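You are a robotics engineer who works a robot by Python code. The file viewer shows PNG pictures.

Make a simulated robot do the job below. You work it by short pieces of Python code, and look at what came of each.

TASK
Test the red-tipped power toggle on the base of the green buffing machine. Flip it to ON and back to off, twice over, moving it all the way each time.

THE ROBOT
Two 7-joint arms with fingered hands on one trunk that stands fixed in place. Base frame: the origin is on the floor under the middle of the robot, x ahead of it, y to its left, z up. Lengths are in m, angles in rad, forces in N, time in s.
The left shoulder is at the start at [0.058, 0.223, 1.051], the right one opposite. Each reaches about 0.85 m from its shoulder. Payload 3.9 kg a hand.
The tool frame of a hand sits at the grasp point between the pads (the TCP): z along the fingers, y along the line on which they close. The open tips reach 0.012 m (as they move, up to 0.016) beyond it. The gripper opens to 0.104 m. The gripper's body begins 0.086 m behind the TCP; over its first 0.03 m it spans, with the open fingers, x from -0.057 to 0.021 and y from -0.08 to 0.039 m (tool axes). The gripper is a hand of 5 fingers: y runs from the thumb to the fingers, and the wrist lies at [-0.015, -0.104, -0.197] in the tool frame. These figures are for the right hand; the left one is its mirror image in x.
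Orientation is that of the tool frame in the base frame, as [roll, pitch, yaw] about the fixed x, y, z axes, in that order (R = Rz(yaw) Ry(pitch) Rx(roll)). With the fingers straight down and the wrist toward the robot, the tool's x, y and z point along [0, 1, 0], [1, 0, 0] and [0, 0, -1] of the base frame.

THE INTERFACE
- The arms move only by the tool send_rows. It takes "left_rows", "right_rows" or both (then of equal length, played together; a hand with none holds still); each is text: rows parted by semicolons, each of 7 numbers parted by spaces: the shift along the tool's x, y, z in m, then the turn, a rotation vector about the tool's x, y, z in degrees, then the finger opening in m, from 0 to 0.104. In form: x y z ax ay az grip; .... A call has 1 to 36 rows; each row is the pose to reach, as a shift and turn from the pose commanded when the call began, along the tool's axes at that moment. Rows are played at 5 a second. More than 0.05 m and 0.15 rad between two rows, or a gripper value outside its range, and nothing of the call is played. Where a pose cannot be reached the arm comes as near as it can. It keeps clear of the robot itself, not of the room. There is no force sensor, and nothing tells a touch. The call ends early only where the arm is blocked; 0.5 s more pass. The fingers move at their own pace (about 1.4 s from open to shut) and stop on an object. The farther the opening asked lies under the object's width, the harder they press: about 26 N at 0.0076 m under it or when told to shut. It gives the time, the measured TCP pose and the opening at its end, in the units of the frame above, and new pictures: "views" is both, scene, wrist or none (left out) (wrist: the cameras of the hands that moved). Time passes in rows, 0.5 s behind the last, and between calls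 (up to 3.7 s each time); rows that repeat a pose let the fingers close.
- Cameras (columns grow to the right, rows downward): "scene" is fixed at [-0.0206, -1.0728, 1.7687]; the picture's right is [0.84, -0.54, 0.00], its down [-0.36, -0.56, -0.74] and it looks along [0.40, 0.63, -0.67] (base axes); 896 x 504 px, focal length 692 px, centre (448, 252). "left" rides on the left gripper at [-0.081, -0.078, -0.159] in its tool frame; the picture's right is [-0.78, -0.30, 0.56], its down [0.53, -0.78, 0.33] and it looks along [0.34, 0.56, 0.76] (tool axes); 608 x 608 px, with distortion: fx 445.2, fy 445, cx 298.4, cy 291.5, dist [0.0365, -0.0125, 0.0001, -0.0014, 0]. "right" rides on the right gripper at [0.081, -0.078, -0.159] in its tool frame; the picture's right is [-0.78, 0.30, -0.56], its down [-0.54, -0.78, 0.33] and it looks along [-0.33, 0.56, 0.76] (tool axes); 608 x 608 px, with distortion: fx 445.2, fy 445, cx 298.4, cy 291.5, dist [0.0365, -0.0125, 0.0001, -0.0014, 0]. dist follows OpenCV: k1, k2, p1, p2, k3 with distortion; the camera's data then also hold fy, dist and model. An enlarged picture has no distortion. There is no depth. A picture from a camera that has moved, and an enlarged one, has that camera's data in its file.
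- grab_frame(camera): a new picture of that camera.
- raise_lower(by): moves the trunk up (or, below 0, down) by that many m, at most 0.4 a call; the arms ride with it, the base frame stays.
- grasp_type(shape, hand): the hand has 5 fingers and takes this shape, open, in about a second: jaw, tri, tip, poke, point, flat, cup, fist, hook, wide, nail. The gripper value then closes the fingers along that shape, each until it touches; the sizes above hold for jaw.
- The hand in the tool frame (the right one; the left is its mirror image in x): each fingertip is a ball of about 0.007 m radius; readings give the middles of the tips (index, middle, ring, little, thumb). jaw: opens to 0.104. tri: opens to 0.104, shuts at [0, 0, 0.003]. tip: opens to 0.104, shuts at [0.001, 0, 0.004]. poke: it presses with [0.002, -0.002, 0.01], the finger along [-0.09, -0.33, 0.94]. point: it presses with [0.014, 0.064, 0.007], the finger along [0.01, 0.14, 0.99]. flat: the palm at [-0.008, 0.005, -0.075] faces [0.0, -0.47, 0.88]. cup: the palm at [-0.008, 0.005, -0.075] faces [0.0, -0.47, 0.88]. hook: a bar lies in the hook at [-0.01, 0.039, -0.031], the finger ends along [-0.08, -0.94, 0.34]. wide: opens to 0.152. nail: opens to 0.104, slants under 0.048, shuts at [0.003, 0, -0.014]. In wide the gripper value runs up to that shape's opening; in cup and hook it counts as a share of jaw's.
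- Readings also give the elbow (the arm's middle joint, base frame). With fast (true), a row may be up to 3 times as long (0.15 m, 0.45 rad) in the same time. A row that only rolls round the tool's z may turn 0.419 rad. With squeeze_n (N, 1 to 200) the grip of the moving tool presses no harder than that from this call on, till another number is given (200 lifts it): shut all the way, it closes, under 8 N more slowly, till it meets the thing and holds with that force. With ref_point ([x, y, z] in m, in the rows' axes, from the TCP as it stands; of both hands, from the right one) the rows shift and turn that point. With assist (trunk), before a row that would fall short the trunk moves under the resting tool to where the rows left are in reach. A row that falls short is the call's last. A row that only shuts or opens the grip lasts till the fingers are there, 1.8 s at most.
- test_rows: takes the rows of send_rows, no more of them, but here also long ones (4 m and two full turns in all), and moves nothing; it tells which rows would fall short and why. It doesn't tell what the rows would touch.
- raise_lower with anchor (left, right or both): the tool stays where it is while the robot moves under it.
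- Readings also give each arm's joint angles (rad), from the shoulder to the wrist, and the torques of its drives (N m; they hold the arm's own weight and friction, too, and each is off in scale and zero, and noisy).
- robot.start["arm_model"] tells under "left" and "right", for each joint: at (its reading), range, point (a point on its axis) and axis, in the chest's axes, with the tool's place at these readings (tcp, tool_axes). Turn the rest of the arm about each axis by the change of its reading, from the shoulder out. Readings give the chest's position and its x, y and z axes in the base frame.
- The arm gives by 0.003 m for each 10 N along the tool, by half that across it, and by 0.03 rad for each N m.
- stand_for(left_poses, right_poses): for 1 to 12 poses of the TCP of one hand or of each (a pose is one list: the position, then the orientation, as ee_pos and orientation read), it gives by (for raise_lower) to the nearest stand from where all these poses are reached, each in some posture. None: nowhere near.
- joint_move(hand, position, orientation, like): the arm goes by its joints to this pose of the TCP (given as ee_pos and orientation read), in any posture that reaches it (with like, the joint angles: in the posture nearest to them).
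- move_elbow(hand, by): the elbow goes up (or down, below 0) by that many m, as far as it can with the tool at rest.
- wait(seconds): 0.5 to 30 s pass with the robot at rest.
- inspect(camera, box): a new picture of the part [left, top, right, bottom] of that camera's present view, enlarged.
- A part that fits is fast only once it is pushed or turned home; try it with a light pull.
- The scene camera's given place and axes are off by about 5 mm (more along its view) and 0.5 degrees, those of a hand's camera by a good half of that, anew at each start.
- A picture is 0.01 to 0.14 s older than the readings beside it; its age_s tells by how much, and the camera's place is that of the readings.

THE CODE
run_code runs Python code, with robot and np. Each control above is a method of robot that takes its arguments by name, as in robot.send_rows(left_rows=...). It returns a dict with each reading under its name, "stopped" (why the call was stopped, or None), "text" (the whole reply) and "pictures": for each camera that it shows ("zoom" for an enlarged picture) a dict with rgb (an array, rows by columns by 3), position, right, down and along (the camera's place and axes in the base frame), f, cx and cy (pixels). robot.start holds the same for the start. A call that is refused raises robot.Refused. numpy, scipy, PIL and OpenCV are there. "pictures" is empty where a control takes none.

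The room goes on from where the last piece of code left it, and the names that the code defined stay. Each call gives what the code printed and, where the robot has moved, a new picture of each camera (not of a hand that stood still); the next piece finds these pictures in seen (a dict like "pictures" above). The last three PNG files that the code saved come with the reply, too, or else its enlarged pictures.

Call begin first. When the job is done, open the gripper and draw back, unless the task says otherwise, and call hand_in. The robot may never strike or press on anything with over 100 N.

Request:
begin()

```text
The code runs in /workdir/runs/start0.
time_s: 0.0
left_ee_pos: [0.431, -0.0688, 1.1381]
left_orientation: [3.141, 0.0, 1.571]
left_finger_gap: 0.1035
left_shape: jaw
left_fingertips: [[-0.005, 0.0582, 0.0027], [0.0112, 0.0592, 0.0041], [0.0279, 0.0597, -0.0012], [0.0435, 0.0564, -0.0195], [-0.0003, -0.0594, 0.0023]]
left_joint angles: [2.505, 0.127, -1.51, 1.552, 1.689, -1.648, 1.435]
left_joint torques: [16.0, 3.85, 5.23, -2.93, -0.96, 0.24, -0.06]
left_elbow: [0.2942, 0.2437, 1.277]
right_ee_pos: [0.2673, -0.4008, 1.1093]
right_orientation: [-3.14, -0.002, 1.569]
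right_finger_gap: 0.1035
right_shape: jaw
right_fingertips: [[0.0056, 0.0583, 0.0028], [-0.0108, 0.0576, 0.0038], [-0.0285, 0.0585, 0.0007], [-0.0424, 0.057, -0.019], [-0.0004, -0.0588, 0.0018]]
right_joint angles: [1.449, 1.782, -0.23, 2.145, 1.948, -1.815, 0.529]
right_joint torques: [1.44, 3.63, 4.05, -2.7, -0.36, 0.69, 0.03]
right_elbow: [0.0005, -0.5449, 1.0895]
trunk travel left (down, up): [-0.175, 0.216]
chest position: [0.0173, -0.0028, 1.0568]
chest axes: [[0.986, 0.0006, -0.1668], [-0.0002, 1.0, 0.0022], [0.1668, -0.0021, 0.986]]
at 0 s; pictures: scene, right, left
```

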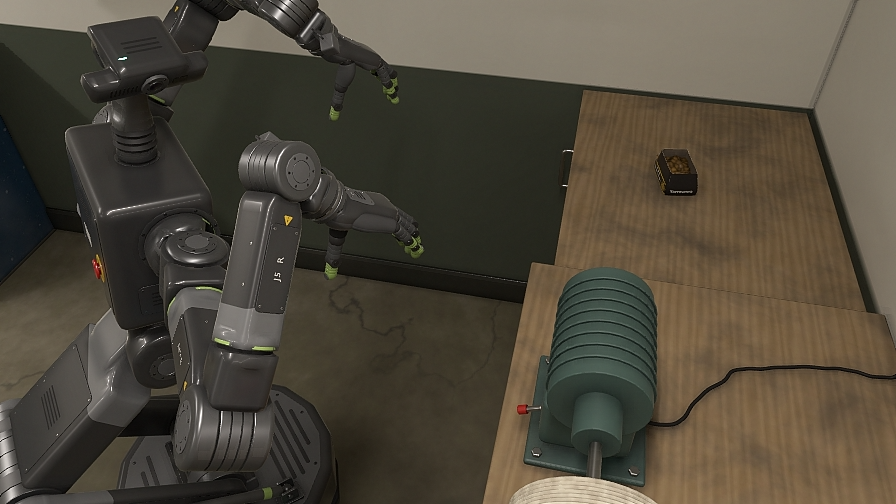

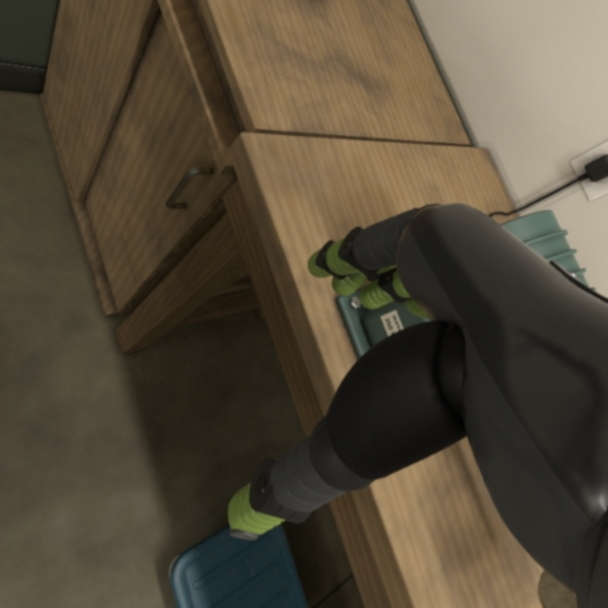

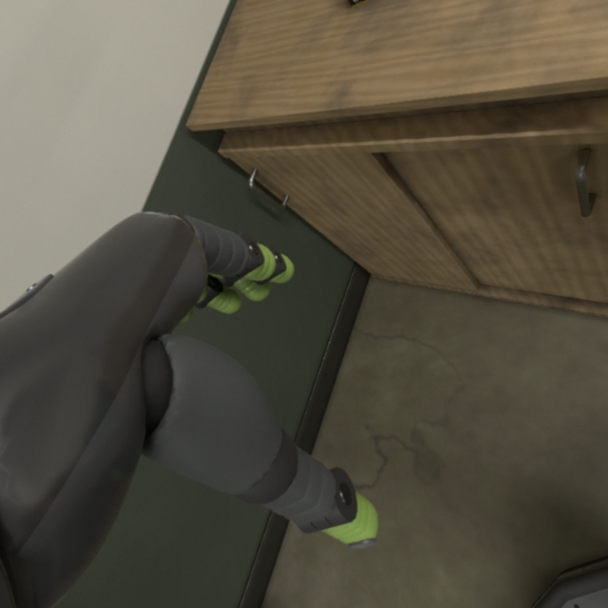

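```python
r=robot.inspect(camera="scene", box=[480,350,620,490])
print(r['text'])
print({k:v for k,v in r['pictures']['zoom'].items() if k!='rgb'})
print(robot.start['arm_model'])
for c,p in robot.start['pictures'].items(): print(c,{k:v for k,v in p.items() if k!='rgb'})
```

```text
3.60 times; it has an f, cx and cy of its own
{'position': array([-0.0206, -1.0728,  1.7687]), 'right': array([ 0.8445, -0.5356,  0.    ]), 'down': array([-0.3583, -0.565 , -0.7433]), 'along': array([ 0.3981,  0.6277, -0.669 ]), 'f': 2492.5, 'cx': 80.8, 'cy': -352.8, 'age_s': 0.087}
{'left': {'at': [2.5042, 0.12723, -1.51006, 1.55142, 1.6893, -1.64777, 1.43396], 'range': [[-1.15192, 2.96706], [-0.40143, 2.56563], [-2.56563, 2.56563], [0.03491, 2.51327], [-2.86234, 2.86234], [-2.00713, 2.00713], [-3.00197, 3.00197]], 'point': [[0.0397, 0.1559, 0.0002], [0.0397, 0.2254, 0.0001], [0.0977, 0.238, 0.0784], [0.2335, 0.2476, 0.264], [0.249, 0.1551, 0.2949], [0.2567, -0.0479, 0.3269], [0.2967, -0.0481, 0.2891]], 'axis': [[-0.0004, -1.0, 0.0022], [-0.8038, 0.0016, 0.5949], [-0.5901, -0.1284, -0.797], [0.8069, -0.0617, -0.5875], [-0.0377, 0.9871, -0.1554], [-0.6808, -0.1392, -0.7191], [-0.7264, 0.0027, 0.6872]], 'slides': [False, False, False, False, False, False, False], 'tcp': [0.3926, -0.0636, 0.1498], 'tool_axes': [[0.0, 1.0, -0.0039], [0.986, 0.0006, 0.1666], [0.1666, -0.0038, -0.986]]}, 'right': {'at': [1.4481, 1.7825, -0.23091, 2.14501, 1.94691, -1.81549, 0.52849], 'range': [[-1.15192, 2.96706], [-0.40143, 2.56563], [-2.56563, 2.56563], [0.03491, 2.51327], [-2.86234, 2.86234], [-2.00713, 2.00713], [-3.00197, 3.00197]], 'point': [[0.0396, -0.1512, 0.0009], [0.0395, -0.2207, 0.0011], [0.019, -0.3168, 0.0038], [-0.0221, -0.5419, 0.0289], [0.0168, -0.5112, 0.1144], [0.099, -0.41, 0.2734], [0.139, -0.4101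, 0.2357]], 'axis': [[-0.0004, -1.0, 0.0022], [-0.1222, -0.0021, -0.9925], [-0.2089, -0.9775, 0.0278], [-0.9166, 0.2056, 0.3429], [0.3997, 0.4923, 0.7732], [0.3459, -0.8622, 0.3701], [0.7268, -0.0033, -0.6869]], 'slides': [False, False, False, False, False, False, False], 'tcp': [0.2349, -0.3958, 0.0963], 'tool_axes': [[0.0005, 1.0, -0.0043], [0.9859, 0.0002, 0.1671], [0.1671, -0.0043, -0.9859]]}}
scene {'position': array([-0.0206, -1.0728,  1.7687]), 'right': array([ 0.8445, -0.5356,  0.    ]), 'down': array([-0.3583, -0.565 , -0.7433]), 'along': array([ 0.3981,  0.6277, -0.669 ]), 'f': 692.4, 'cx': 448.0, 'cy': 252.0, 'age_s': 0.087}
right {'position': array([ 0.1885, -0.3189,  1.2692]), 'right': array([ 0.2968, -0.7766,  0.5558]), 'down': array([-0.7766, -0.5349, -0.3328]), 'along': array([ 0.5557, -0.3329, -0.7618]), 'f': 445.2, 'cx': 298.4, 'cy': 291.5, 'fy': 445.0, 'dist': array([ 0.0365, -0.0125,  0.0001, -0.0014,  0.    ]), 'model': 'radial', 'age_s': 0.079}
left {'position': array([ 0.3528, -0.1489,  1.2996]), 'right': array([-0.2964, -0.7762, -0.5565]), 'down': array([-0.7776,  0.5344, -0.3312]), 'along': array([ 0.5544,  0.3345, -0.762 ]), 'f': 445.2, 'cx': 298.4, 'cy': 291.5, 'fy': 445.0, 'dist': array([ 0.0365, -0.0125,  0.0001, -0.0014,  0.    ]), 'model': 'radial', 'age_s': 0.107}
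at 0 s; pictures: 002_zoom.png
```

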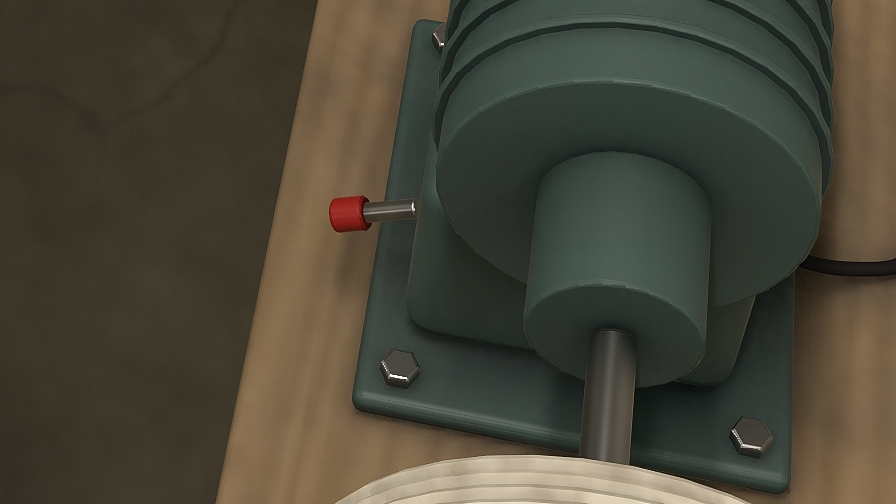

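```python
import cv2
from scipy.spatial.transform import Rotation as Rot
from PIL import Image
np.set_printoptions(precision=4,suppress=True)
def ray(p,u,v):
    if 'dist' in p and p.get('dist') is not None:
        K=np.array([[p['f'],0,p['cx']],[0,p.get('fy',p['f']),p['cy']],[0,0,1]])
        x,y=cv2.undistortPoints(np.array([[[u,v]]],float),K,np.array(p['dist']))[0,0]
    else:
        x=(u-p['cx'])/p['f'];y=(v-p['cy'])/p['f']
    d=np.array(p['along'])+x*np.array(p['right'])+y*np.array(p['down'])
    return np.array(p['position']),d/np.linalg.norm(d)
def tri(*obs):
    A=np.zeros((3,3));b=np.zeros(3);rs=[ray(*o) for o in obs]
    for o,d in rs:
        M=np.eye(3)-np.outer(d,d);A+=M;b+=M@o
    X=np.linalg.solve(A,b)
    return X,[round(float(np.linalg.norm(np.cross(X-o,d))),4) for o,d in rs]
def onz(p,u,v,z):
    o,d=ray(p,u,v);return o+d*(z-o[2])/d[2]
def proj(p,X):
    X=np.array(X)-p['position'];c=np.array([X@p['right'],X@p['down'],X@p['along']])
    if 'dist' in p and p.get('dist') is not None:
        K=np.array([[p['f'],0,p['cx']],[0,p.get('fy',p['f']),p['cy']],[0,0,1]])
        return cv2.projectPoints(c[None],np.zeros(3),np.zeros(3),K,np.array(p['dist']))[0].ravel()
    return np.array([p['cx']+p['f']*c[0]/c[2],p['cy']+p['f']*c[1]/c[2]])
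S0=robot.start['pictures']['scene'];R0=robot.start['pictures']['right'];Z0=r['pictures']['zoom']
print('table corner',tri((S0,531,263),(R0,241,133)))
print('bolt',tri((Z0,443,38),(R0,355,302)))
z=tri((S0,531,263),(R0,241,133))[0][2]
for uv in [(531,263),(484,504),(884,315),(584,91)]: print(uv,onz(S0,*uv,z))
for uv in [(355,405),(788,490),(415,20),(400,368),(752,437)]: print(uv,onz(Z0,*uv,z+0.012))
for dz in (0.03,0.05,0.07): print(onz(Z0,348,213,z+dz),onz(Z0,415,208,z+dz))
```

```text
table corner (array([ 0.6288, -0.3432,  0.8726]), [0.0003, 0.0003])
bolt (array([ 0.498 , -0.5582,  0.8926]), [0.0003, 0.0003])
(531, 263) [ 0.6292 -0.3429  0.8726]
(484, 504) [ 0.2766 -0.6968  0.8726]
(884, 315) [ 1.071  -0.782   0.8726]
(584, 91) [1.1485 0.1082 0.8726]
(355, 405) [ 0.3568 -0.6806  0.8846]
(788, 490) [ 0.4756 -0.7993  0.8846]
(415, 20) [ 0.4981 -0.5386  0.8846]
(400, 368) [ 0.3821 -0.677   0.8846]
(752, 437) [ 0.4798 -0.7752  0.8846]
[ 0.4005 -0.6158  0.9026] [ 0.4255 -0.6287  0.9026]
[ 0.3908 -0.6263  0.9226] [ 0.4152 -0.639   0.9226]
[ 0.3811 -0.6369  0.9426] [ 0.4049 -0.6492  0.9426]
at 0 s; pictures: none, as the robot has not moved
```

```python
F=np.array([1,-1,0])/2**.5; U=np.array([1,1,0])/2**.5; UP=np.array([0,0,1.])
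def Rm(rpy): return Rot.from_euler('xyz',rpy).as_matrix()
def rpy(R): return Rot.from_matrix(R).as_euler('xyz').tolist()
def Rpose(pitch_deg,yaw_deg=-45,roll_deg=0):
    # pitch: angle of tool z from straight down toward the heading; roll about tool z
    a=np.radians(yaw_deg);f=np.array([np.cos(a),np.sin(a),0]);p=np.radians(pitch_deg)
    z=f*np.sin(p)-UP*np.cos(p);y=f*np.cos(p)+UP*np.sin(p);x=np.cross(y,z)
    return np.c_[x,y,z]@Rot.from_euler('z',roll_deg,degrees=True).as_matrix()
st=robot.start
print([k for k in st.keys()])
cmd={h:[np.array(st[h+'_ee_pos']),Rm(st[h+'_orientation'])] for h in('left','right')}
grip={'left':0.104,'right':0.104}
def mkrows(h,wps,step=0.03,astep=0.12,g=None):
    p0,R0_=cmd[h];rows=[];pp,Rp=p0,R0_
    g=grip[h] if g is None else g
    for p,R in wps:
        p=np.array(p,float);R=Rp if R is None else R
        rv=Rot.from_matrix(Rp.T@R).as_rotvec()
        n=max(1,int(np.ceil(max(np.linalg.norm(p-pp)/step,np.linalg.norm(rv)/astep)-1e-6)))
        for i in range(1,n+1):
            pi=pp+(p-pp)*i/n;Ri=Rp@Rot.from_rotvec(rv*i/n).as_matrix()
            d=R0_.T@(pi-p0);w=Rot.from_matrix(R0_.T@Ri).as_rotvec(degrees=True)
            rows.append(' '.join('%.5f'%v for v in [*d,*w,g]))
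        pp,Rp=p,R
    return '; '.join(rows),pp,Rp
def show(r,h):
    print('t',r.get('time_s'),'stopped',r['stopped'],'pos',r[h+'_ee_pos'],'ori',r[h+'_orientation'],'gap',r[h+'_finger_gap'])
    print(' err',np.array(r[h+'_ee_pos'])-cmd[h][0],'rot',Rot.from_matrix(cmd[h][1].T@Rm(r[h+'_orientation'])).as_rotvec(degrees=True))
    print(' q',r[h+'_joint angles'],'tau',r[h+'_joint torques'],'elbow',r[h+'_elbow'])
def move(h,wps,step=0.03,astep=0.12,g=None,verbose=True,**kw):
    rows,p,R=mkrows(h,wps,step,astep,g)
    r=robot.send_rows(**{h+'_rows':rows},**kw)
    if g is not None: grip[h]=g
    cmd[h]=[p,R]
    if verbose: show(r,h)
    if r['stopped'] or np.linalg.norm(np.array(r[h+'_ee_pos'])-p)>0.006: print(r['text'])
    return r
def test(h,wps,**k):
    rows,p,R=mkrows(h,wps,**k);print(robot.test_rows(**{h+'_rows':rows})['text'])
for pitch in (20,35,50):
    test('right',[([0.30,-0.54,0.99],Rpose(pitch))])
    print(robot.stand_for(right_poses=[[0.30,-0.54,0.99]+rpy(Rpose(pitch)),[0.39,-0.63,0.92]+rpy(Rpose(pitch))])['text'])
```

```text
['stopped', 'text', 'time_s', 'left_ee_pos', 'left_orientation', 'left_finger_gap', 'left_shape', 'left_fingertips', 'left_joint angles', 'left_joint torques', 'left_elbow', 'right_ee_pos', 'right_orientation', 'right_finger_gap', 'right_shape', 'right_fingertips', 'right_joint angles', 'right_joint torques', 'right_elbow', 'trunk travel left (down, up)', 'chest position', 'chest axes', 'pictures', 'arm_model']
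every row is in reach
right fingertips at the last pose, as now bent (base frame): [[0.343, -0.574, 1.01], [0.332, -0.587, 1.009], [0.319, -0.598, 1.013], [0.303, -0.602, 1.03], [0.261, -0.5, 0.97]]
by: 0.0
right hand would fall short: row 7, 8, 9 (row 7: joint 4 at its end (1 is at the shoulder); short by 0.017 m and 0.087 rad; the last pose is in reach with the trunk moved by -0.1 m; with assist the robot looks for a place from which the rows are in reach)
right fingertips at the last pose, as now bent (base frame): [[0.339, -0.569, 1.024], [0.328, -0.582, 1.023], [0.314, -0.593, 1.027], [0.295, -0.594, 1.041], [0.266, -0.506, 0.957]]
by: -0.1
right hand would fall short: row 6, 7, 8, 9, 10 (row 6: joint 4 at its end (1 is at the shoulder); short by 0.018 m and 0.122 rad; the last pose is in reach with the trunk moved by 0.1 m; with assist the robot looks for a place from which the rows are in reach)
right fingertips at the last pose, as now bent (base frame): [[0.332, -0.562, 1.035], [0.321, -0.575, 1.035], [0.307, -0.585, 1.038], [0.285, -0.585, 1.049], [0.274, -0.513, 0.946]]
by: 0.1
at 0 s; pictures: scene
```

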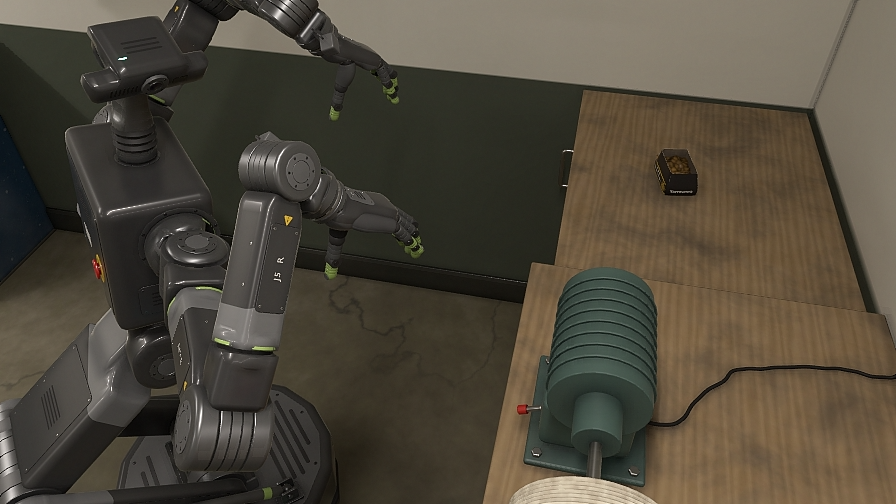

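```python
r=move('right',[([0.28,-0.55,1.0],Rpose(22))],views='both')
P1=r['pictures']['right']
print(proj(P1,[0.39,-0.63,0.92]))
```

```text
t 2.9 stopped None pos [0.2792, -0.5479, 1.0008] ori [2.755, -0.003, 0.791] gap 0.1036
 err [-0.0008  0.0021  0.0008] rot [-0.1496  0.2799 -0.2328]
 q [1.705, 2.278, -1.119, 2.457, 1.049, -1.246, 1.047] tau [-3.27, -0.02, 6.06, -1.33, -0.74, 0.46, 0.08] elbow [-0.1403, -0.4846, 1.0662]
[219.8596 283.6134]
at 3 s; pictures: scene, right
```

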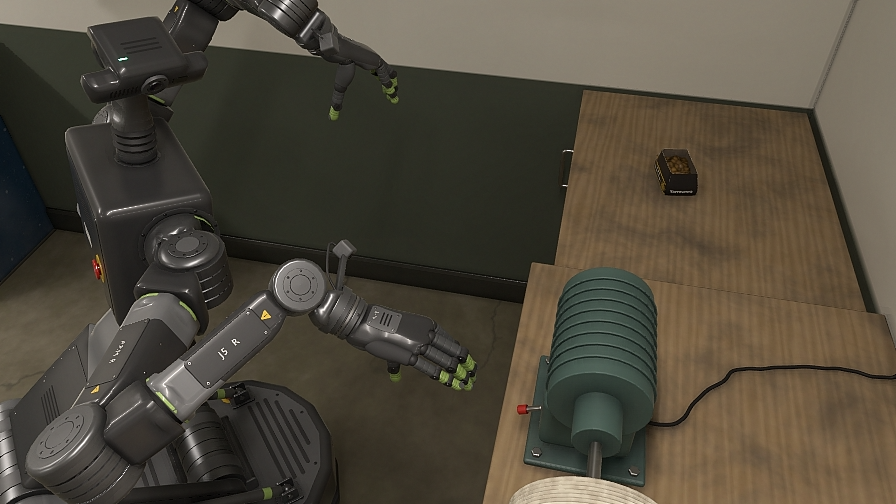

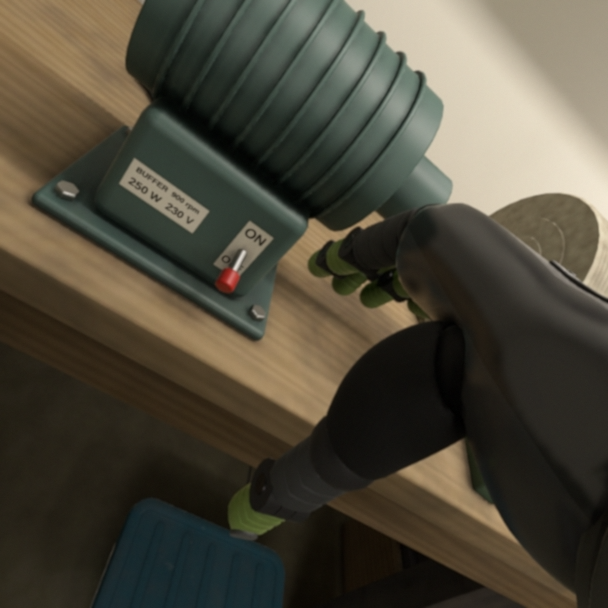

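```python
Z1=robot.inspect(camera='right',box=[185,205,295,315])['pictures']['zoom']
Z2=robot.inspect(camera='scene',box=[495,385,575,435])['pictures']['zoom']
print(Z1['rgb'].shape,Z2['rgb'].shape)
```

```text
(608, 608, 3) (504, 896, 3)
at 3 s; pictures: 012_zoom.png, 013_zoom.png
```

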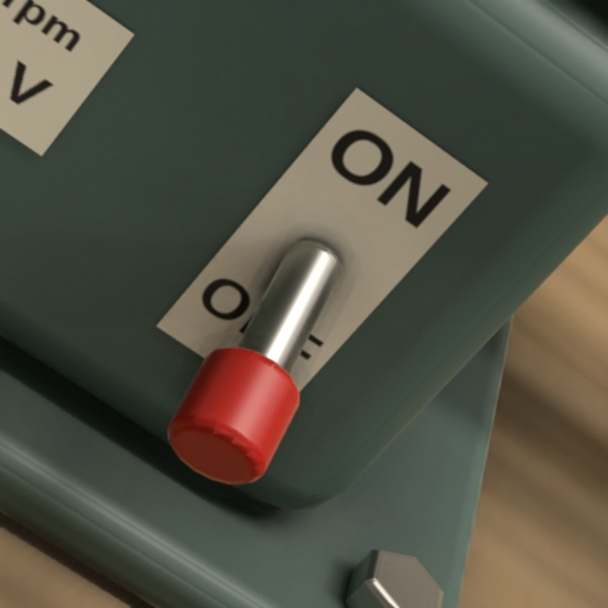

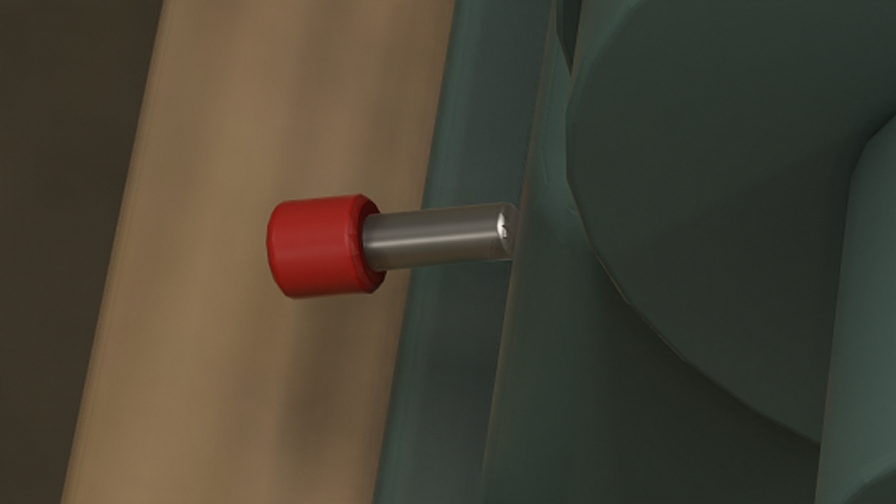

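```python
def fuz(X): X=np.array(X);return np.array([X@F,X@U,X[2]])
def W(f,u,z): return f*F+u*U+z*UP
for n,a,b in [('end',(215,452),(279,249)),('root',(315,260),(508,231)),('capback',(256,382),(368,243))]:
    X,e=tri((Z1,*a),(Z2,*b));print(n,X,fuz(X),e)
for n,a,b in [('bolt near',(258,311),(400,366)),('bolt far',(68,188),(443,38)),('plate corner',(259,335),(356,400))]:
    X,e=tri((P1,*a),(Z0,*b));print(n,X,fuz(X),e)
```

```text
end [ 0.3833 -0.6258  0.9257] [ 0.7136 -0.1715  0.9257] [0.0005, 0.0005]
root [ 0.4058 -0.6483  0.9398] [ 0.7453 -0.1715  0.9398] [0.0005, 0.0005]
capback [ 0.3917 -0.6347  0.9307] [ 0.7258 -0.1718  0.9307] [0.001, 0.001]
bolt near [ 0.3762 -0.6823  0.8977] [ 0.7485 -0.2164  0.8977] [0.0004, 0.0004]
bolt far [ 0.4954 -0.561   0.8984] [ 0.747  -0.0464  0.8984] [0.0011, 0.0011]
plate corner [ 0.3578 -0.6801  0.887 ] [ 0.7339 -0.2279  0.887 ] [0.0003, 0.0003]
at 3 s; pictures: none, as the robot has not moved
```

```python
r=robot.grasp_type(shape='poke',hand='right');print(r['text'])
for pitch in (60,75,90):
    test('right',[(W(0.60,-0.1715,0.92),Rpose(pitch)),(W(0.715,-0.1715,0.91),None),(W(0.715,-0.1715,0.975),None)])
```

```text
time_s: 4.5
left_ee_pos: [0.4298, -0.0686, 1.1391]
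left_orientation: [3.141, -0.002, 1.571]
left_finger_gap: 0.1035
left_shape: jaw
left_fingertips: [[-0.005, 0.0582, 0.0027], [0.0112, 0.0592, 0.0041], [0.0279, 0.0597, -0.0012], [0.0435, 0.0564, -0.0195], [-0.0003, -0.0594, 0.0023]]
left_joint angles: [2.506, 0.127, -1.51, 1.55, 1.691, -1.649, 1.433]
left_joint torques: [15.78, 4.06, 5.23, -2.81, -0.97, 0.25, -0.05]
left_elbow: [0.2931, 0.2449, 1.2796]
right_ee_pos: [0.279, -0.5478, 1.0008]
right_orientation: [2.755, -0.003, 0.791]
right_finger_gap: 0.0002
right_shape: poke
right_fingertips: [[0.002, 0.0054, 0.0037], [-0.0086, -0.0027, -0.0418], [-0.0246, -0.008, -0.0493], [-0.0371, -0.0071, -0.0553], [0.0098, -0.0012, -0.0407]]
right_joint angles: [1.705, 2.278, -1.119, 2.457, 1.049, -1.246, 1.049]
right_joint torques: [-2.51, 0.57, 5.87, -1.63, -0.82, 0.45, 0.0]
right_elbow: [-0.1403, -0.4846, 1.0662]
trunk travel left (down, up): [-0.175, 0.216]
chest position: [0.017, -0.0027, 1.0563]
chest axes: [[0.986, 0.0004, -0.1669], [0.0, 1.0, 0.0021], [0.1669, -0.0021, 0.986]]
right hand would fall short: row 1, 2, 3, 4, 5, 6, 7, 8 (row 1: joint 4 at its end (1 is at the shoulder); short by 0.004 m and 0.035 rad; another posture of the arm reaches the last pose; with assist the robot looks for a place from which the rows are in reach)
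right fingertips at the last pose, as now bent (base frame): [[0.389, -0.628, 0.98], [0.35, -0.605, 0.997], [0.334, -0.611, 0.996], [0.321, -0.615, 0.998], [0.367, -0.594, 0.998]]
right hand would fall short: row 2, 3, 4, 5, 6, 7, 8, 9, 10, 11 (row 2: joint 4 at its end (1 is at the shoulder); short by 0.013 m and 0.14 rad; another posture of the arm reaches the last pose; with assist the robot looks for a place from which the rows are in reach)
right fingertips at the last pose, as now bent (base frame): [[0.389, -0.628, 0.981], [0.348, -0.602, 0.986], [0.332, -0.609, 0.984], [0.319, -0.613, 0.983], [0.364, -0.591, 0.988]]
right hand would fall short: row 2, 3, 4, 5, 6, 7, 8, 9, 10, 11, 12, 13, 14, 15 (row 2: joint 4 at its end (1 is at the shoulder); short by 0.01 m and 0.14 rad; another posture of the arm reaches the last pose; with assist the robot looks for a place from which the rows are in reach)
right fingertips at the last pose, as now bent (base frame): [[0.388, -0.627, 0.982], [0.347, -0.602, 0.975], [0.332, -0.609, 0.971], [0.319, -0.613, 0.969], [0.363, -0.59, 0.978]]
at 4 s; pictures: scene, right
```

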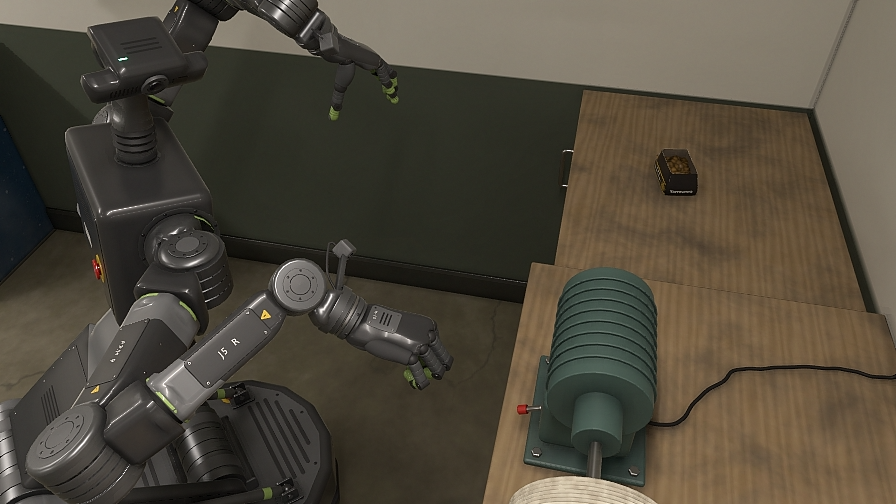

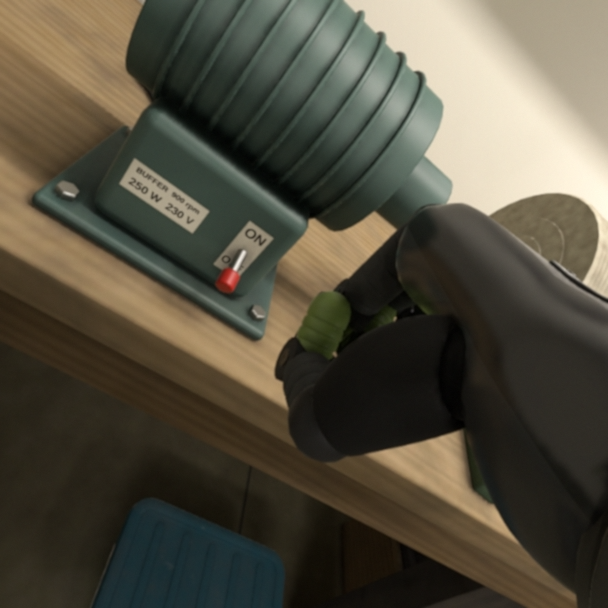

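```python
r=robot.grasp_type(shape='point',hand='right');print(r['right_fingertips'],r['right_finger_gap'])
```

```text
[[0.0126, 0.0598, 0.0017], [-0.0095, -0.0076, -0.0544], [-0.0251, -0.0114, -0.0569], [-0.0366, -0.0111, -0.0604], [0.0188, 0.0345, -0.0264]] 0.0002
at 6 s; pictures: scene
```

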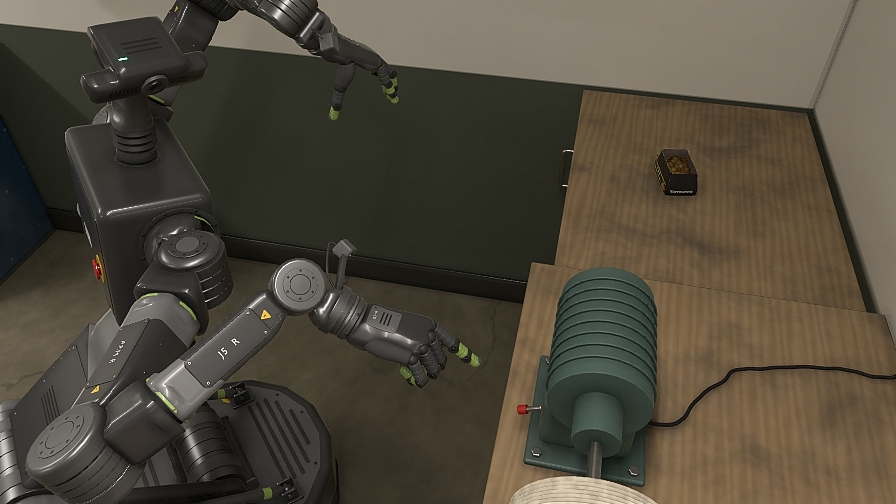

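```python
r=robot.wait(seconds=0.5);print(r['right_fingertips'])
g=robot.grab_frame(camera='right')['pictures']['right'];Image.fromarray(g['rgb']).save('a.png')
z=robot.inspect(camera='scene',box=[330,290,560,430])['pictures']['zoom'];Image.fromarray(z['rgb']).save('b.png')
tipw=np.array(r['right_ee_pos'])+Rm(r['right_orientation'])@np.array(r['right_fingertips'][0])
print(tipw,fuz(tipw),proj(g,tipw),proj(z,tipw))
```

```text
[[0.0123, 0.0586, 0.0029], [-0.0091, -0.0069, -0.0571], [-0.0249, -0.0099, -0.062], [-0.0374, -0.0087, -0.067], [0.0171, 0.0308, -0.0265]]
[ 0.3271 -0.5781  1.0202] [ 0.6401 -0.1775  1.0202] [306.0754 263.4018] [534.0425 262.8454]
at 7 s; pictures: scene, a.png, b.png
```

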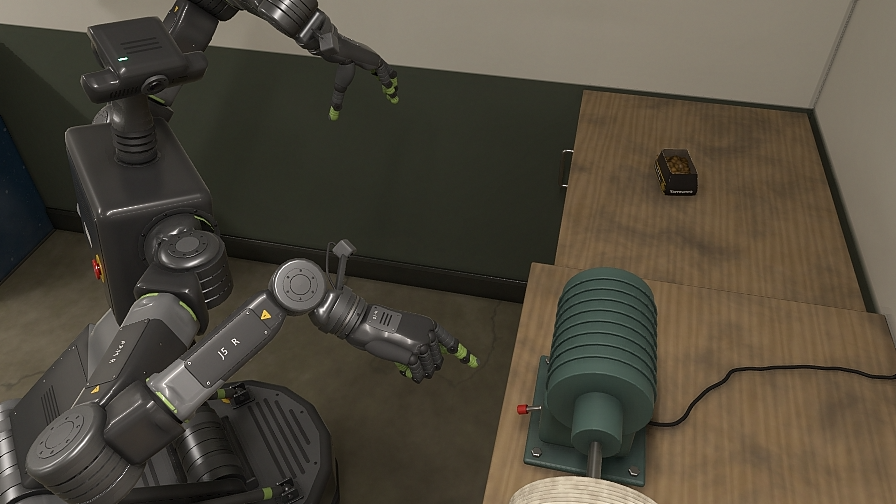

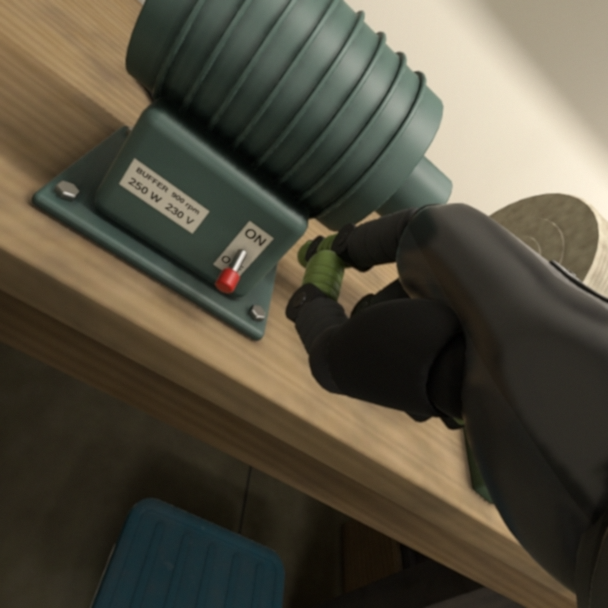

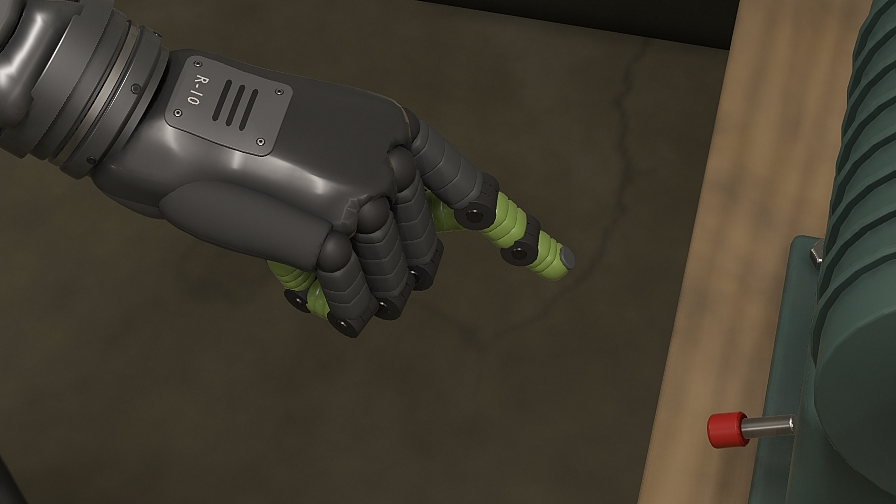

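```python
TIP=np.array(r['right_fingertips'][0])
cal=[(z,553,261,tipw)]
def tp(f,u,zz,R): return (W(f,u,zz)-R@TIP,R)
for pitch,yaw,roll in [(82,-50,-90),(82,-50,-75),(82,-35,-90),(82,-65,-90)]:
    R=Rpose(pitch,yaw,roll);print(pitch,yaw,roll)
    test('right',[tp(0.63,-0.1715,0.96,R),tp(0.68,-0.1715,0.905,R),tp(0.72,-0.1715,0.905,R),tp(0.72,-0.1715,0.975,R)])
```

```text
82 -50 -90
right hand would fall short: row 5, 6 (row 5: joint 4 at its end (1 is at the shoulder); short by 0.002 m and 0.052 rad; another posture of the arm reaches the last pose; with assist the robot looks for a place from which the rows are in reach)
right fingertips at the last pose, as now bent (base frame): [[0.388, -0.629, 0.977], [0.301, -0.628, 1.007], [0.297, -0.628, 1.024], [0.296, -0.625, 1.037], [0.347, -0.624, 0.977]]
82 -50 -75
right hand would fall short: row 3, 4, 5, 6, 7, 8 (row 3: joint 4 at its end (1 is at the shoulder); short by 0.002 m and 0.052 rad; another posture of the arm reaches the last pose; with assist the robot looks for a place from which the rows are in reach)
right fingertips at the last pose, as now bent (base frame): [[0.388, -0.629, 0.978], [0.297, -0.628, 0.99], [0.29, -0.631, 1.005], [0.286, -0.63, 1.018], [0.348, -0.621, 0.97]]
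82 -35 -90
every row is in reach
right fingertips at the last pose, as now bent (base frame): [[0.388, -0.629, 0.977], [0.304, -0.651, 1.007], [0.3, -0.651, 1.024], [0.298, -0.649, 1.037], [0.347, -0.634, 0.977]]
82 -65 -90
right hand would fall short: row 4, 5, 6, 7, 8, 9, 10, 11, 12, 13, 14, 15 (row 4: joint 4 at its end (1 is at the shoulder); short by 0.003 m and 0.122 rad; another posture of the arm reaches the last pose; with assist the robot looks for a place from which the rows are in reach)
right fingertips at the last pose, as now bent (base frame): [[0.388, -0.629, 0.977], [0.304, -0.606, 1.007], [0.3, -0.605, 1.024], [0.3, -0.601, 1.036], [0.35, -0.613, 0.977]]
at 7 s; pictures: scene
```

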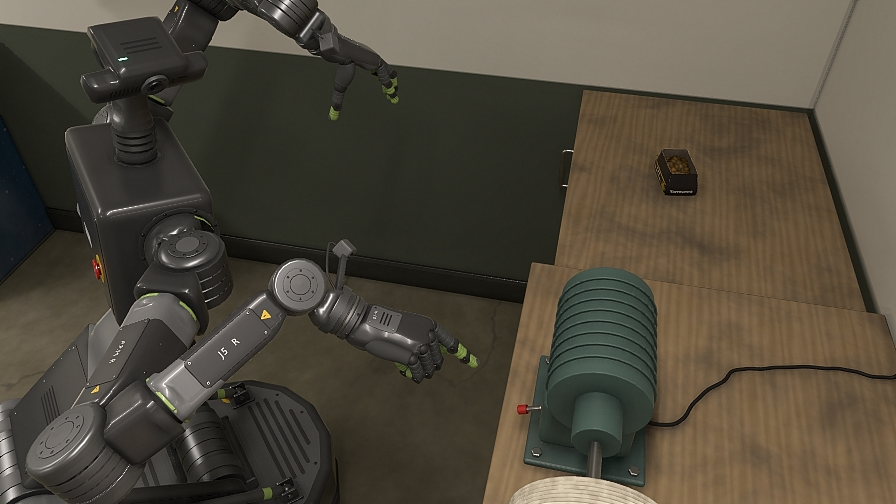

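```python
RW=Rpose(82,-35,-90)
r=move('right',[tp(0.635,-0.1715,0.95,RW)],views='both')
def tipnow(r): return np.array(r['right_ee_pos'])+Rm(r['right_orientation'])@np.array(r['right_fingertips'][0])
print(r['right_fingertips'],fuz(tipnow(r)))
P2=r['pictures']['right'];print(proj(P2,W(0.7136,-0.1715,0.9257)),proj(P2,tipnow(r)))
```

```text
t 10.5 stopped None pos [0.2925, -0.6152, 0.9654] ori [3.133, 1.44, 2.526] gap 0.0002
 err [-0.0007  0.0024  0.0028] rot [-0.2239 -0.5061  0.0343]
 q [1.686, 2.47, -1.707, 2.026, 0.058, 0.485, -0.086] tau [-4.84, 1.05, 7.06, 0.29, 0.67, 0.3, 0.06] elbow [-0.1863, -0.4427, 1.0605]
[[0.0123, 0.0586, 0.0029], [-0.0092, -0.0077, -0.0577], [-0.0246, -0.0087, -0.0629], [-0.0374, -0.0087, -0.067], [0.0171, 0.0308, -0.0265]] [ 0.6327 -0.1703  0.9529]
[198.6306 316.8429] [304.2887 260.5464]
at 11 s; pictures: scene, right
```

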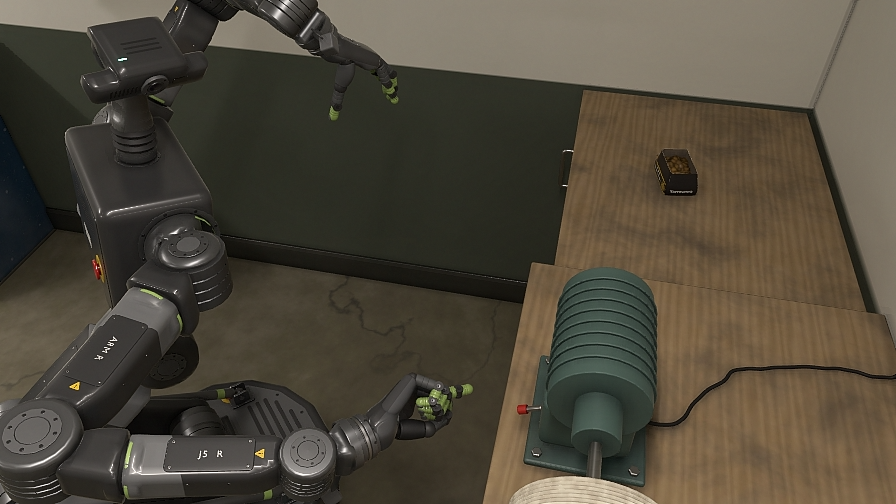

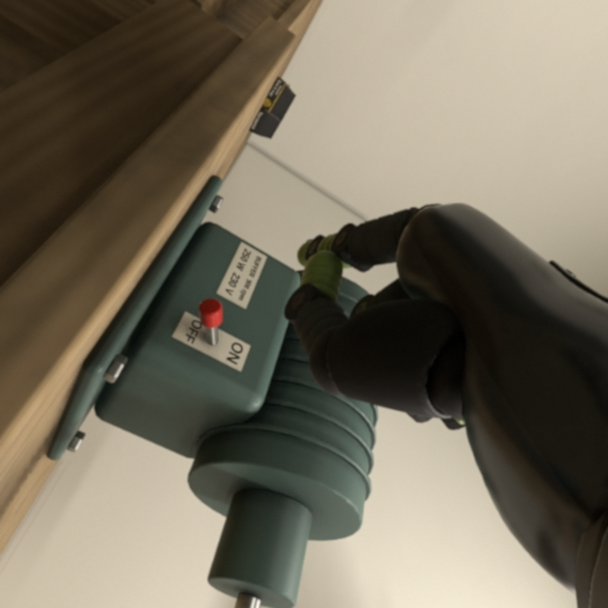

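```python
Z3=robot.inspect(camera='right',box=[160,275,270,385])['pictures']['zoom']
Z4=robot.inspect(camera='right',box=[275,215,375,315])['pictures']['zoom']
Z5=robot.inspect(camera='scene',box=[420,360,560,440])['pictures']['zoom']
t=tipnow(r);print(proj(Z4,t),proj(Z5,t))
```

```text
[177.8306 276.4723] [283.8089 175.8081]
at 11 s; pictures: 032_zoom.png, 033_zoom.png, 034_zoom.png
```

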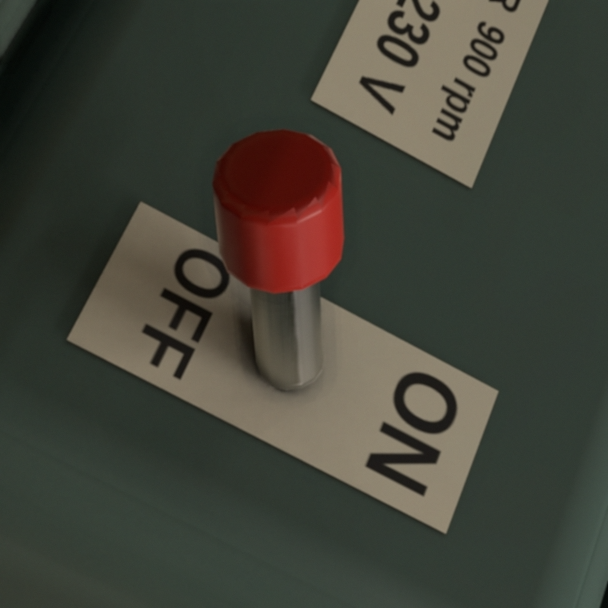

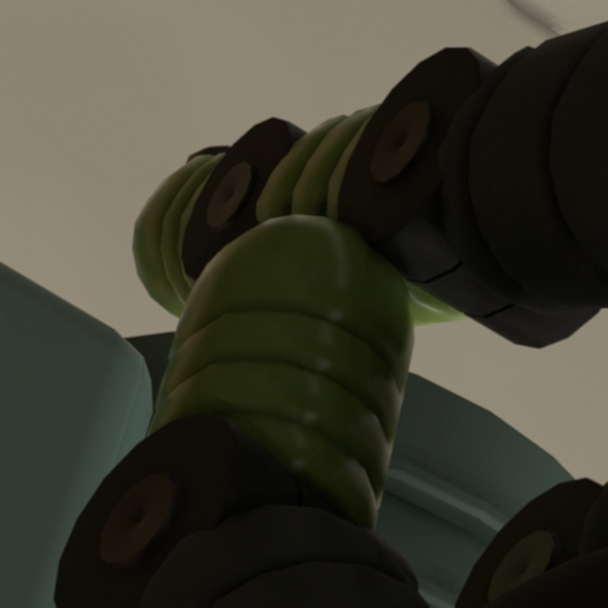

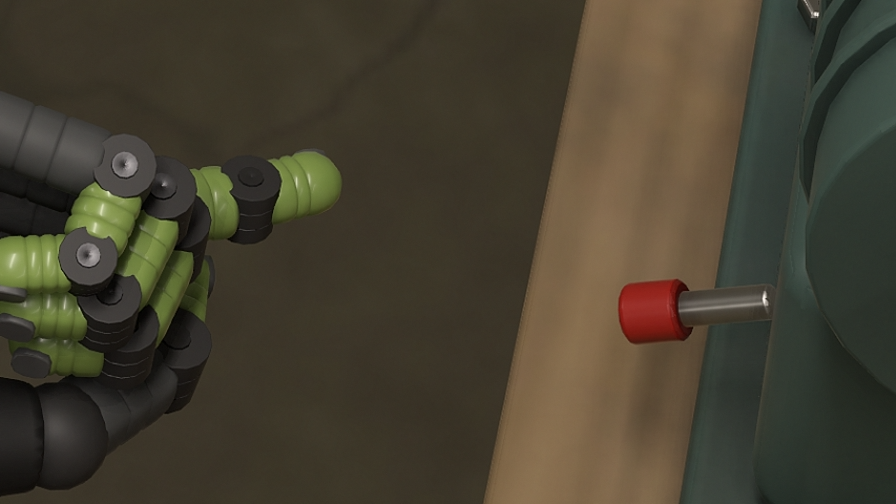

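```python
from scipy.optimize import least_squares
def pj(p,X,c):
    Rc=np.array([p['right'],p['down'],p['along']])
    v=Rot.from_rotvec(c[3:]).as_matrix()@(Rc@(X-p['position'])+c[:3])
    q=dict(p);q.update(position=np.zeros(3),right=np.array([1.,0,0]),down=np.array([0,1.,0]),along=np.array([0,0,1.]))
    return proj(q,v)
obs=[('end','h',Z1,215,452),('end','s',Z2,279,249),('end','h',Z3,276,172),
('root','h',Z1,315,260),('root','s',Z2,508,231),('root','h',Z3,290,365),
('c1','h',Z1,357,88),('c1','h',Z3,498,391),('c2','h',Z1,488,183),('c2','h',Z3,447,533),('c3','h',Z1,157,328),('c3','h',Z3,141,202),
('l1','h',Z1,135,35),('l1','h',Z3,472,187),('l2','h',Z1,42,156),('l2','h',Z3,311,99),
('bn','h',P1,258,311),('bn','s',Z0,400,366),('bf','h',P1,68,188),('bf','h',R0,355,302),('tc','s',S0,531,263),('tc','h',R0,241,133)]
fix=[('s',z,553,261,tipw,0.001),('s',Z5,311,182,t,0.0007),('h',Z4,205,240,t,0.0015)]
def bundle(obs,fix):
    names=list(dict.fromkeys(o[0] for o in obs))
    X0=[tri(*[o[2:] for o in obs if o[0]==n])[0] for n in names]
    def res(x):
        C={'s':x[:6],'h':x[6:12]};P=x[12:].reshape(-1,3);e=[]
        for n,c,p,u,v in obs:
            X=P[names.index(n)];d=np.linalg.norm(X-p['position'])
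            e+=list((pj(p,X,C[c])-[u,v])/p['f']*d/(0.0007 if p['f']>1000 else 0.002))
        for c,p,u,v,X,s in fix:
            d=np.linalg.norm(X-p['position']);e+=list((pj(p,X,C[c])-[u,v])/p['f']*d/s)
        e+=list(x[:3]/0.005)+list(x[3:6]/0.008)+list(x[6:9]/0.003)+list(x[9:12]/0.005)
        return np.array(e)
    s=least_squares(res,np.r_[np.zeros(12),np.ravel(X0)],x_scale=0.001)
    print('cost',s.cost,s.x[:6],s.x[6:12])
    P=dict(zip(names,s.x[12:].reshape(-1,3)))
    for n in names: print(n,fuz(P[n]))
    return s.x[:6],s.x[6:12],P
CS,CH,PT=bundle(obs,fix)
d=fuz(PT['end']-PT['root']);print(d,np.degrees(np.arctan2(d[2],-d[0])))
```

```text
cost 6.276330930409225 [ 0.002  -0.0023 -0.0038 -0.0026  0.0063  0.0091] [ 0.0026 -0.0018  0.0026  0.0007 -0.0006 -0.0028]
end [ 0.7068 -0.1696  0.9264]
root [ 0.7383 -0.1696  0.9407]
c1 [ 0.7382 -0.1587  0.9661]
c2 [ 0.738  -0.1805  0.9662]
c3 [ 0.7377 -0.1587  0.9166]
l1 [ 0.7382 -0.1319  0.9534]
l2 [ 0.7382 -0.1317  0.9296]
bn [ 0.7422 -0.2142  0.8979]
bf [ 0.7225 -0.0479  0.9137]
tc [0.6771 0.194  0.8812]
[-0.0314  0.     -0.0143] -24.471662172829912
at 11 s; pictures: none, as the robot has not moved
```

```python
U0=-0.1696
r=move('right',[tp(0.65,U0,0.905,RW),tp(0.69,U0,0.905,RW)],step=0.012,views='both')
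print(fuz(tipnow(r)))
def look(r,box=[470,375,570,435]):
    zs=robot.inspect(camera='scene',box=box)['pictures']['zoom']
    p=robot.grab_frame(camera='right')['pictures']['right'] if 'right' not in r['pictures'] else r['pictures']['right']
    c=pj(p,W(0.722,U0,0.935),CH);c=[int(v) for v in c]
    zh=robot.inspect(camera='right',box=[c[0]-75,c[1]-75,c[0]+75,c[1]+75])['pictures']['zoom']
    return zs,zh
zs,zh=look(r)
print(pj(zs,tipnow(r),CS),pj(zs,PT['end'],CS),pj(zh,tipnow(r),CH),pj(zh,PT['end'],CH))
```

```text
t 12.5 stopped None pos [0.3339, -0.6532, 0.9224] ori [3.131, 1.436, 2.522] gap 0.0002
 err [0.0005 0.002  0.0048] rot [-0.1116 -0.2771  0.0669]
 q [1.819, 2.292, -1.861, 1.827, 0.054, 0.49, -0.164] tau [-3.65, -1.13, 7.82, 1.29, 0.64, 0.22, 0.15] elbow [-0.1423, -0.4824, 1.0292]
[ 0.6889 -0.1679  0.9099]
[327.0568 316.6243] [433.5501 288.7295] [277.8189  71.3125] [309.7124 220.3235]
at 13 s; pictures: scene, right, 036_zoom.png, 037_zoom.png
```

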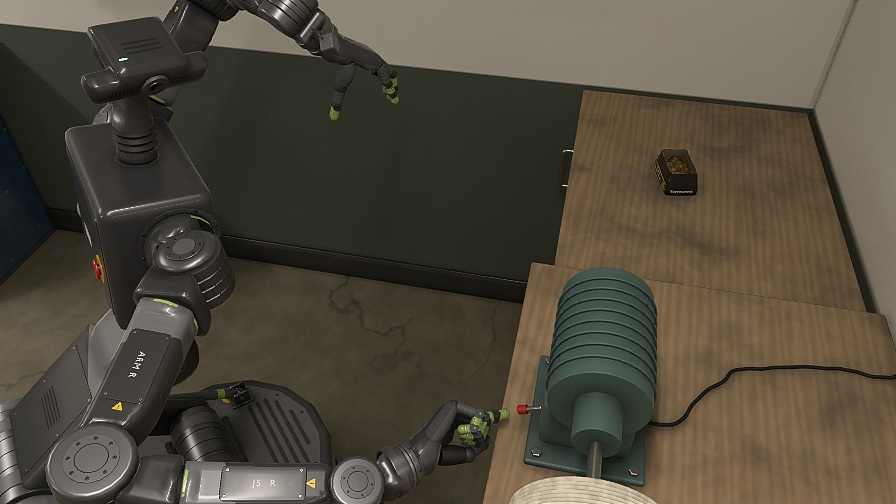

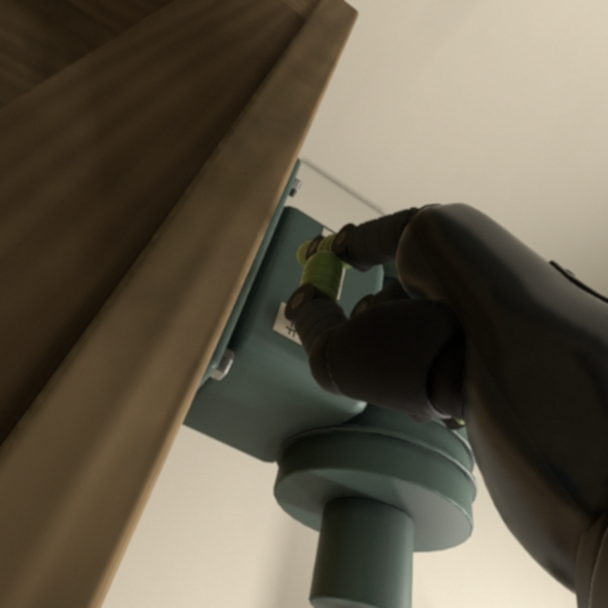

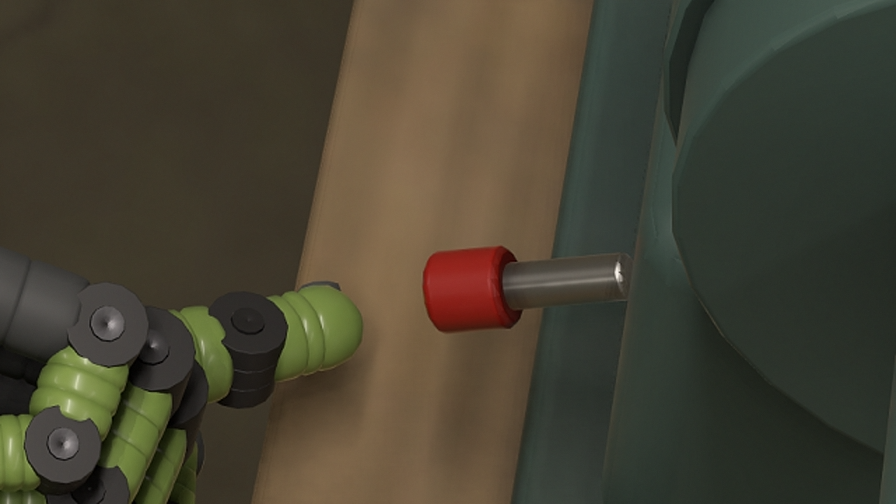

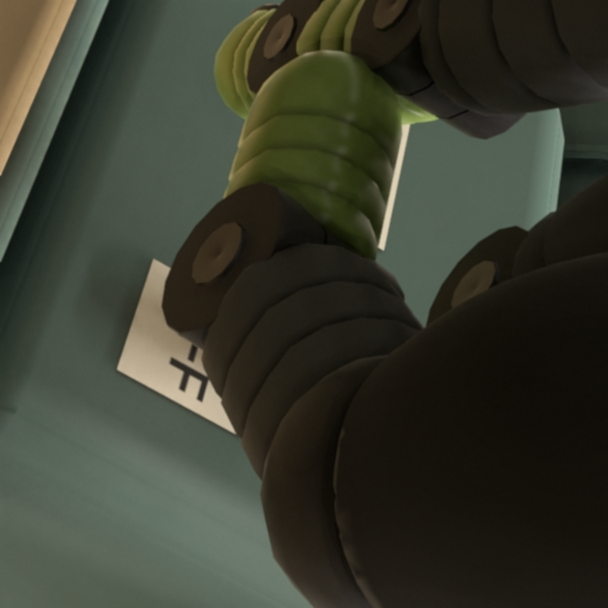

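```python
for p,R in [([0.46,-0.33,1.0],Rpose(35,-90)),([0.47,-0.32,1.0],Rpose(35,-80)),([0.45,-0.30,1.02],Rpose(35,-75))]:
    test('left',[(p,R)])
```

```text
every row is in reach
left fingertips at the last pose, as now bent (base frame): [[0.454, -0.378, 1.032], [0.471, -0.379, 1.031], [0.488, -0.378, 1.035], [0.503, -0.364, 1.049], [0.46, -0.282, 0.965]]
every row is in reach
left fingertips at the last pose, as now bent (base frame): [[0.472, -0.368, 1.032], [0.489, -0.367, 1.031], [0.506, -0.362, 1.035], [0.518, -0.346, 1.049], [0.461, -0.272, 0.965]]
every row is in reach
left fingertips at the last pose, as now bent (base frame): [[0.457, -0.348, 1.052], [0.473, -0.345, 1.051], [0.489, -0.339, 1.055], [0.5, -0.322, 1.069], [0.437, -0.253, 0.985]]
at 13 s; pictures: scene
```

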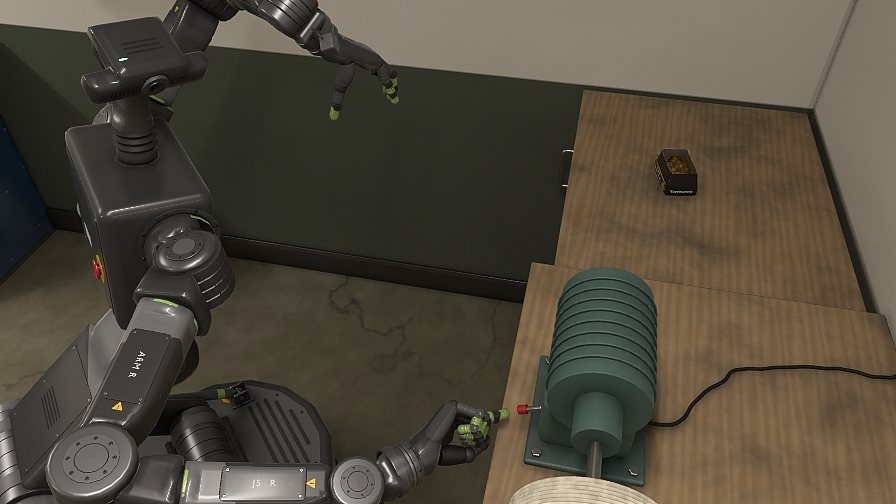

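```python
r=move('left',[([0.46,-0.33,0.99],Rpose(35,-90))],views='wrist')
PL=r['pictures']['left'];c=proj(PL,W(0.715,U0,0.935));print(c)
LB=[int(c[0])-50,int(c[1])-50,int(c[0])+50,int(c[1])+50]
ZL=robot.inspect(camera='left',box=LB)['pictures']['zoom']
print(fuz(tipnow(r)),proj(ZL,tipnow(r)),proj(ZL,PT['end']),proj(ZL,PT['root']))
```

```text
t 16.5 stopped None pos [0.4598, -0.3276, 0.9912] ori [2.533, 0.002, -0.002] gap 0.1033
 err [-0.0002  0.0024  0.0012] rot [ 0.1303 -0.1596  0.0283]
 q [1.686, -0.147, -1.349, 1.183, 1.915, -0.567, -0.494] tau [22.16, 0.26, 6.99, 1.36, 0.06, 1.4, -0.05] elbow [0.3785, 0.1556, 1.0394]
[415.1344 198.4127]
[ 0.6888 -0.1674  0.9099] [502.1515 396.5027] [369.7464 334.7474] [189.997  313.1891]
at 16 s; pictures: scene, left, 044_zoom.png
```

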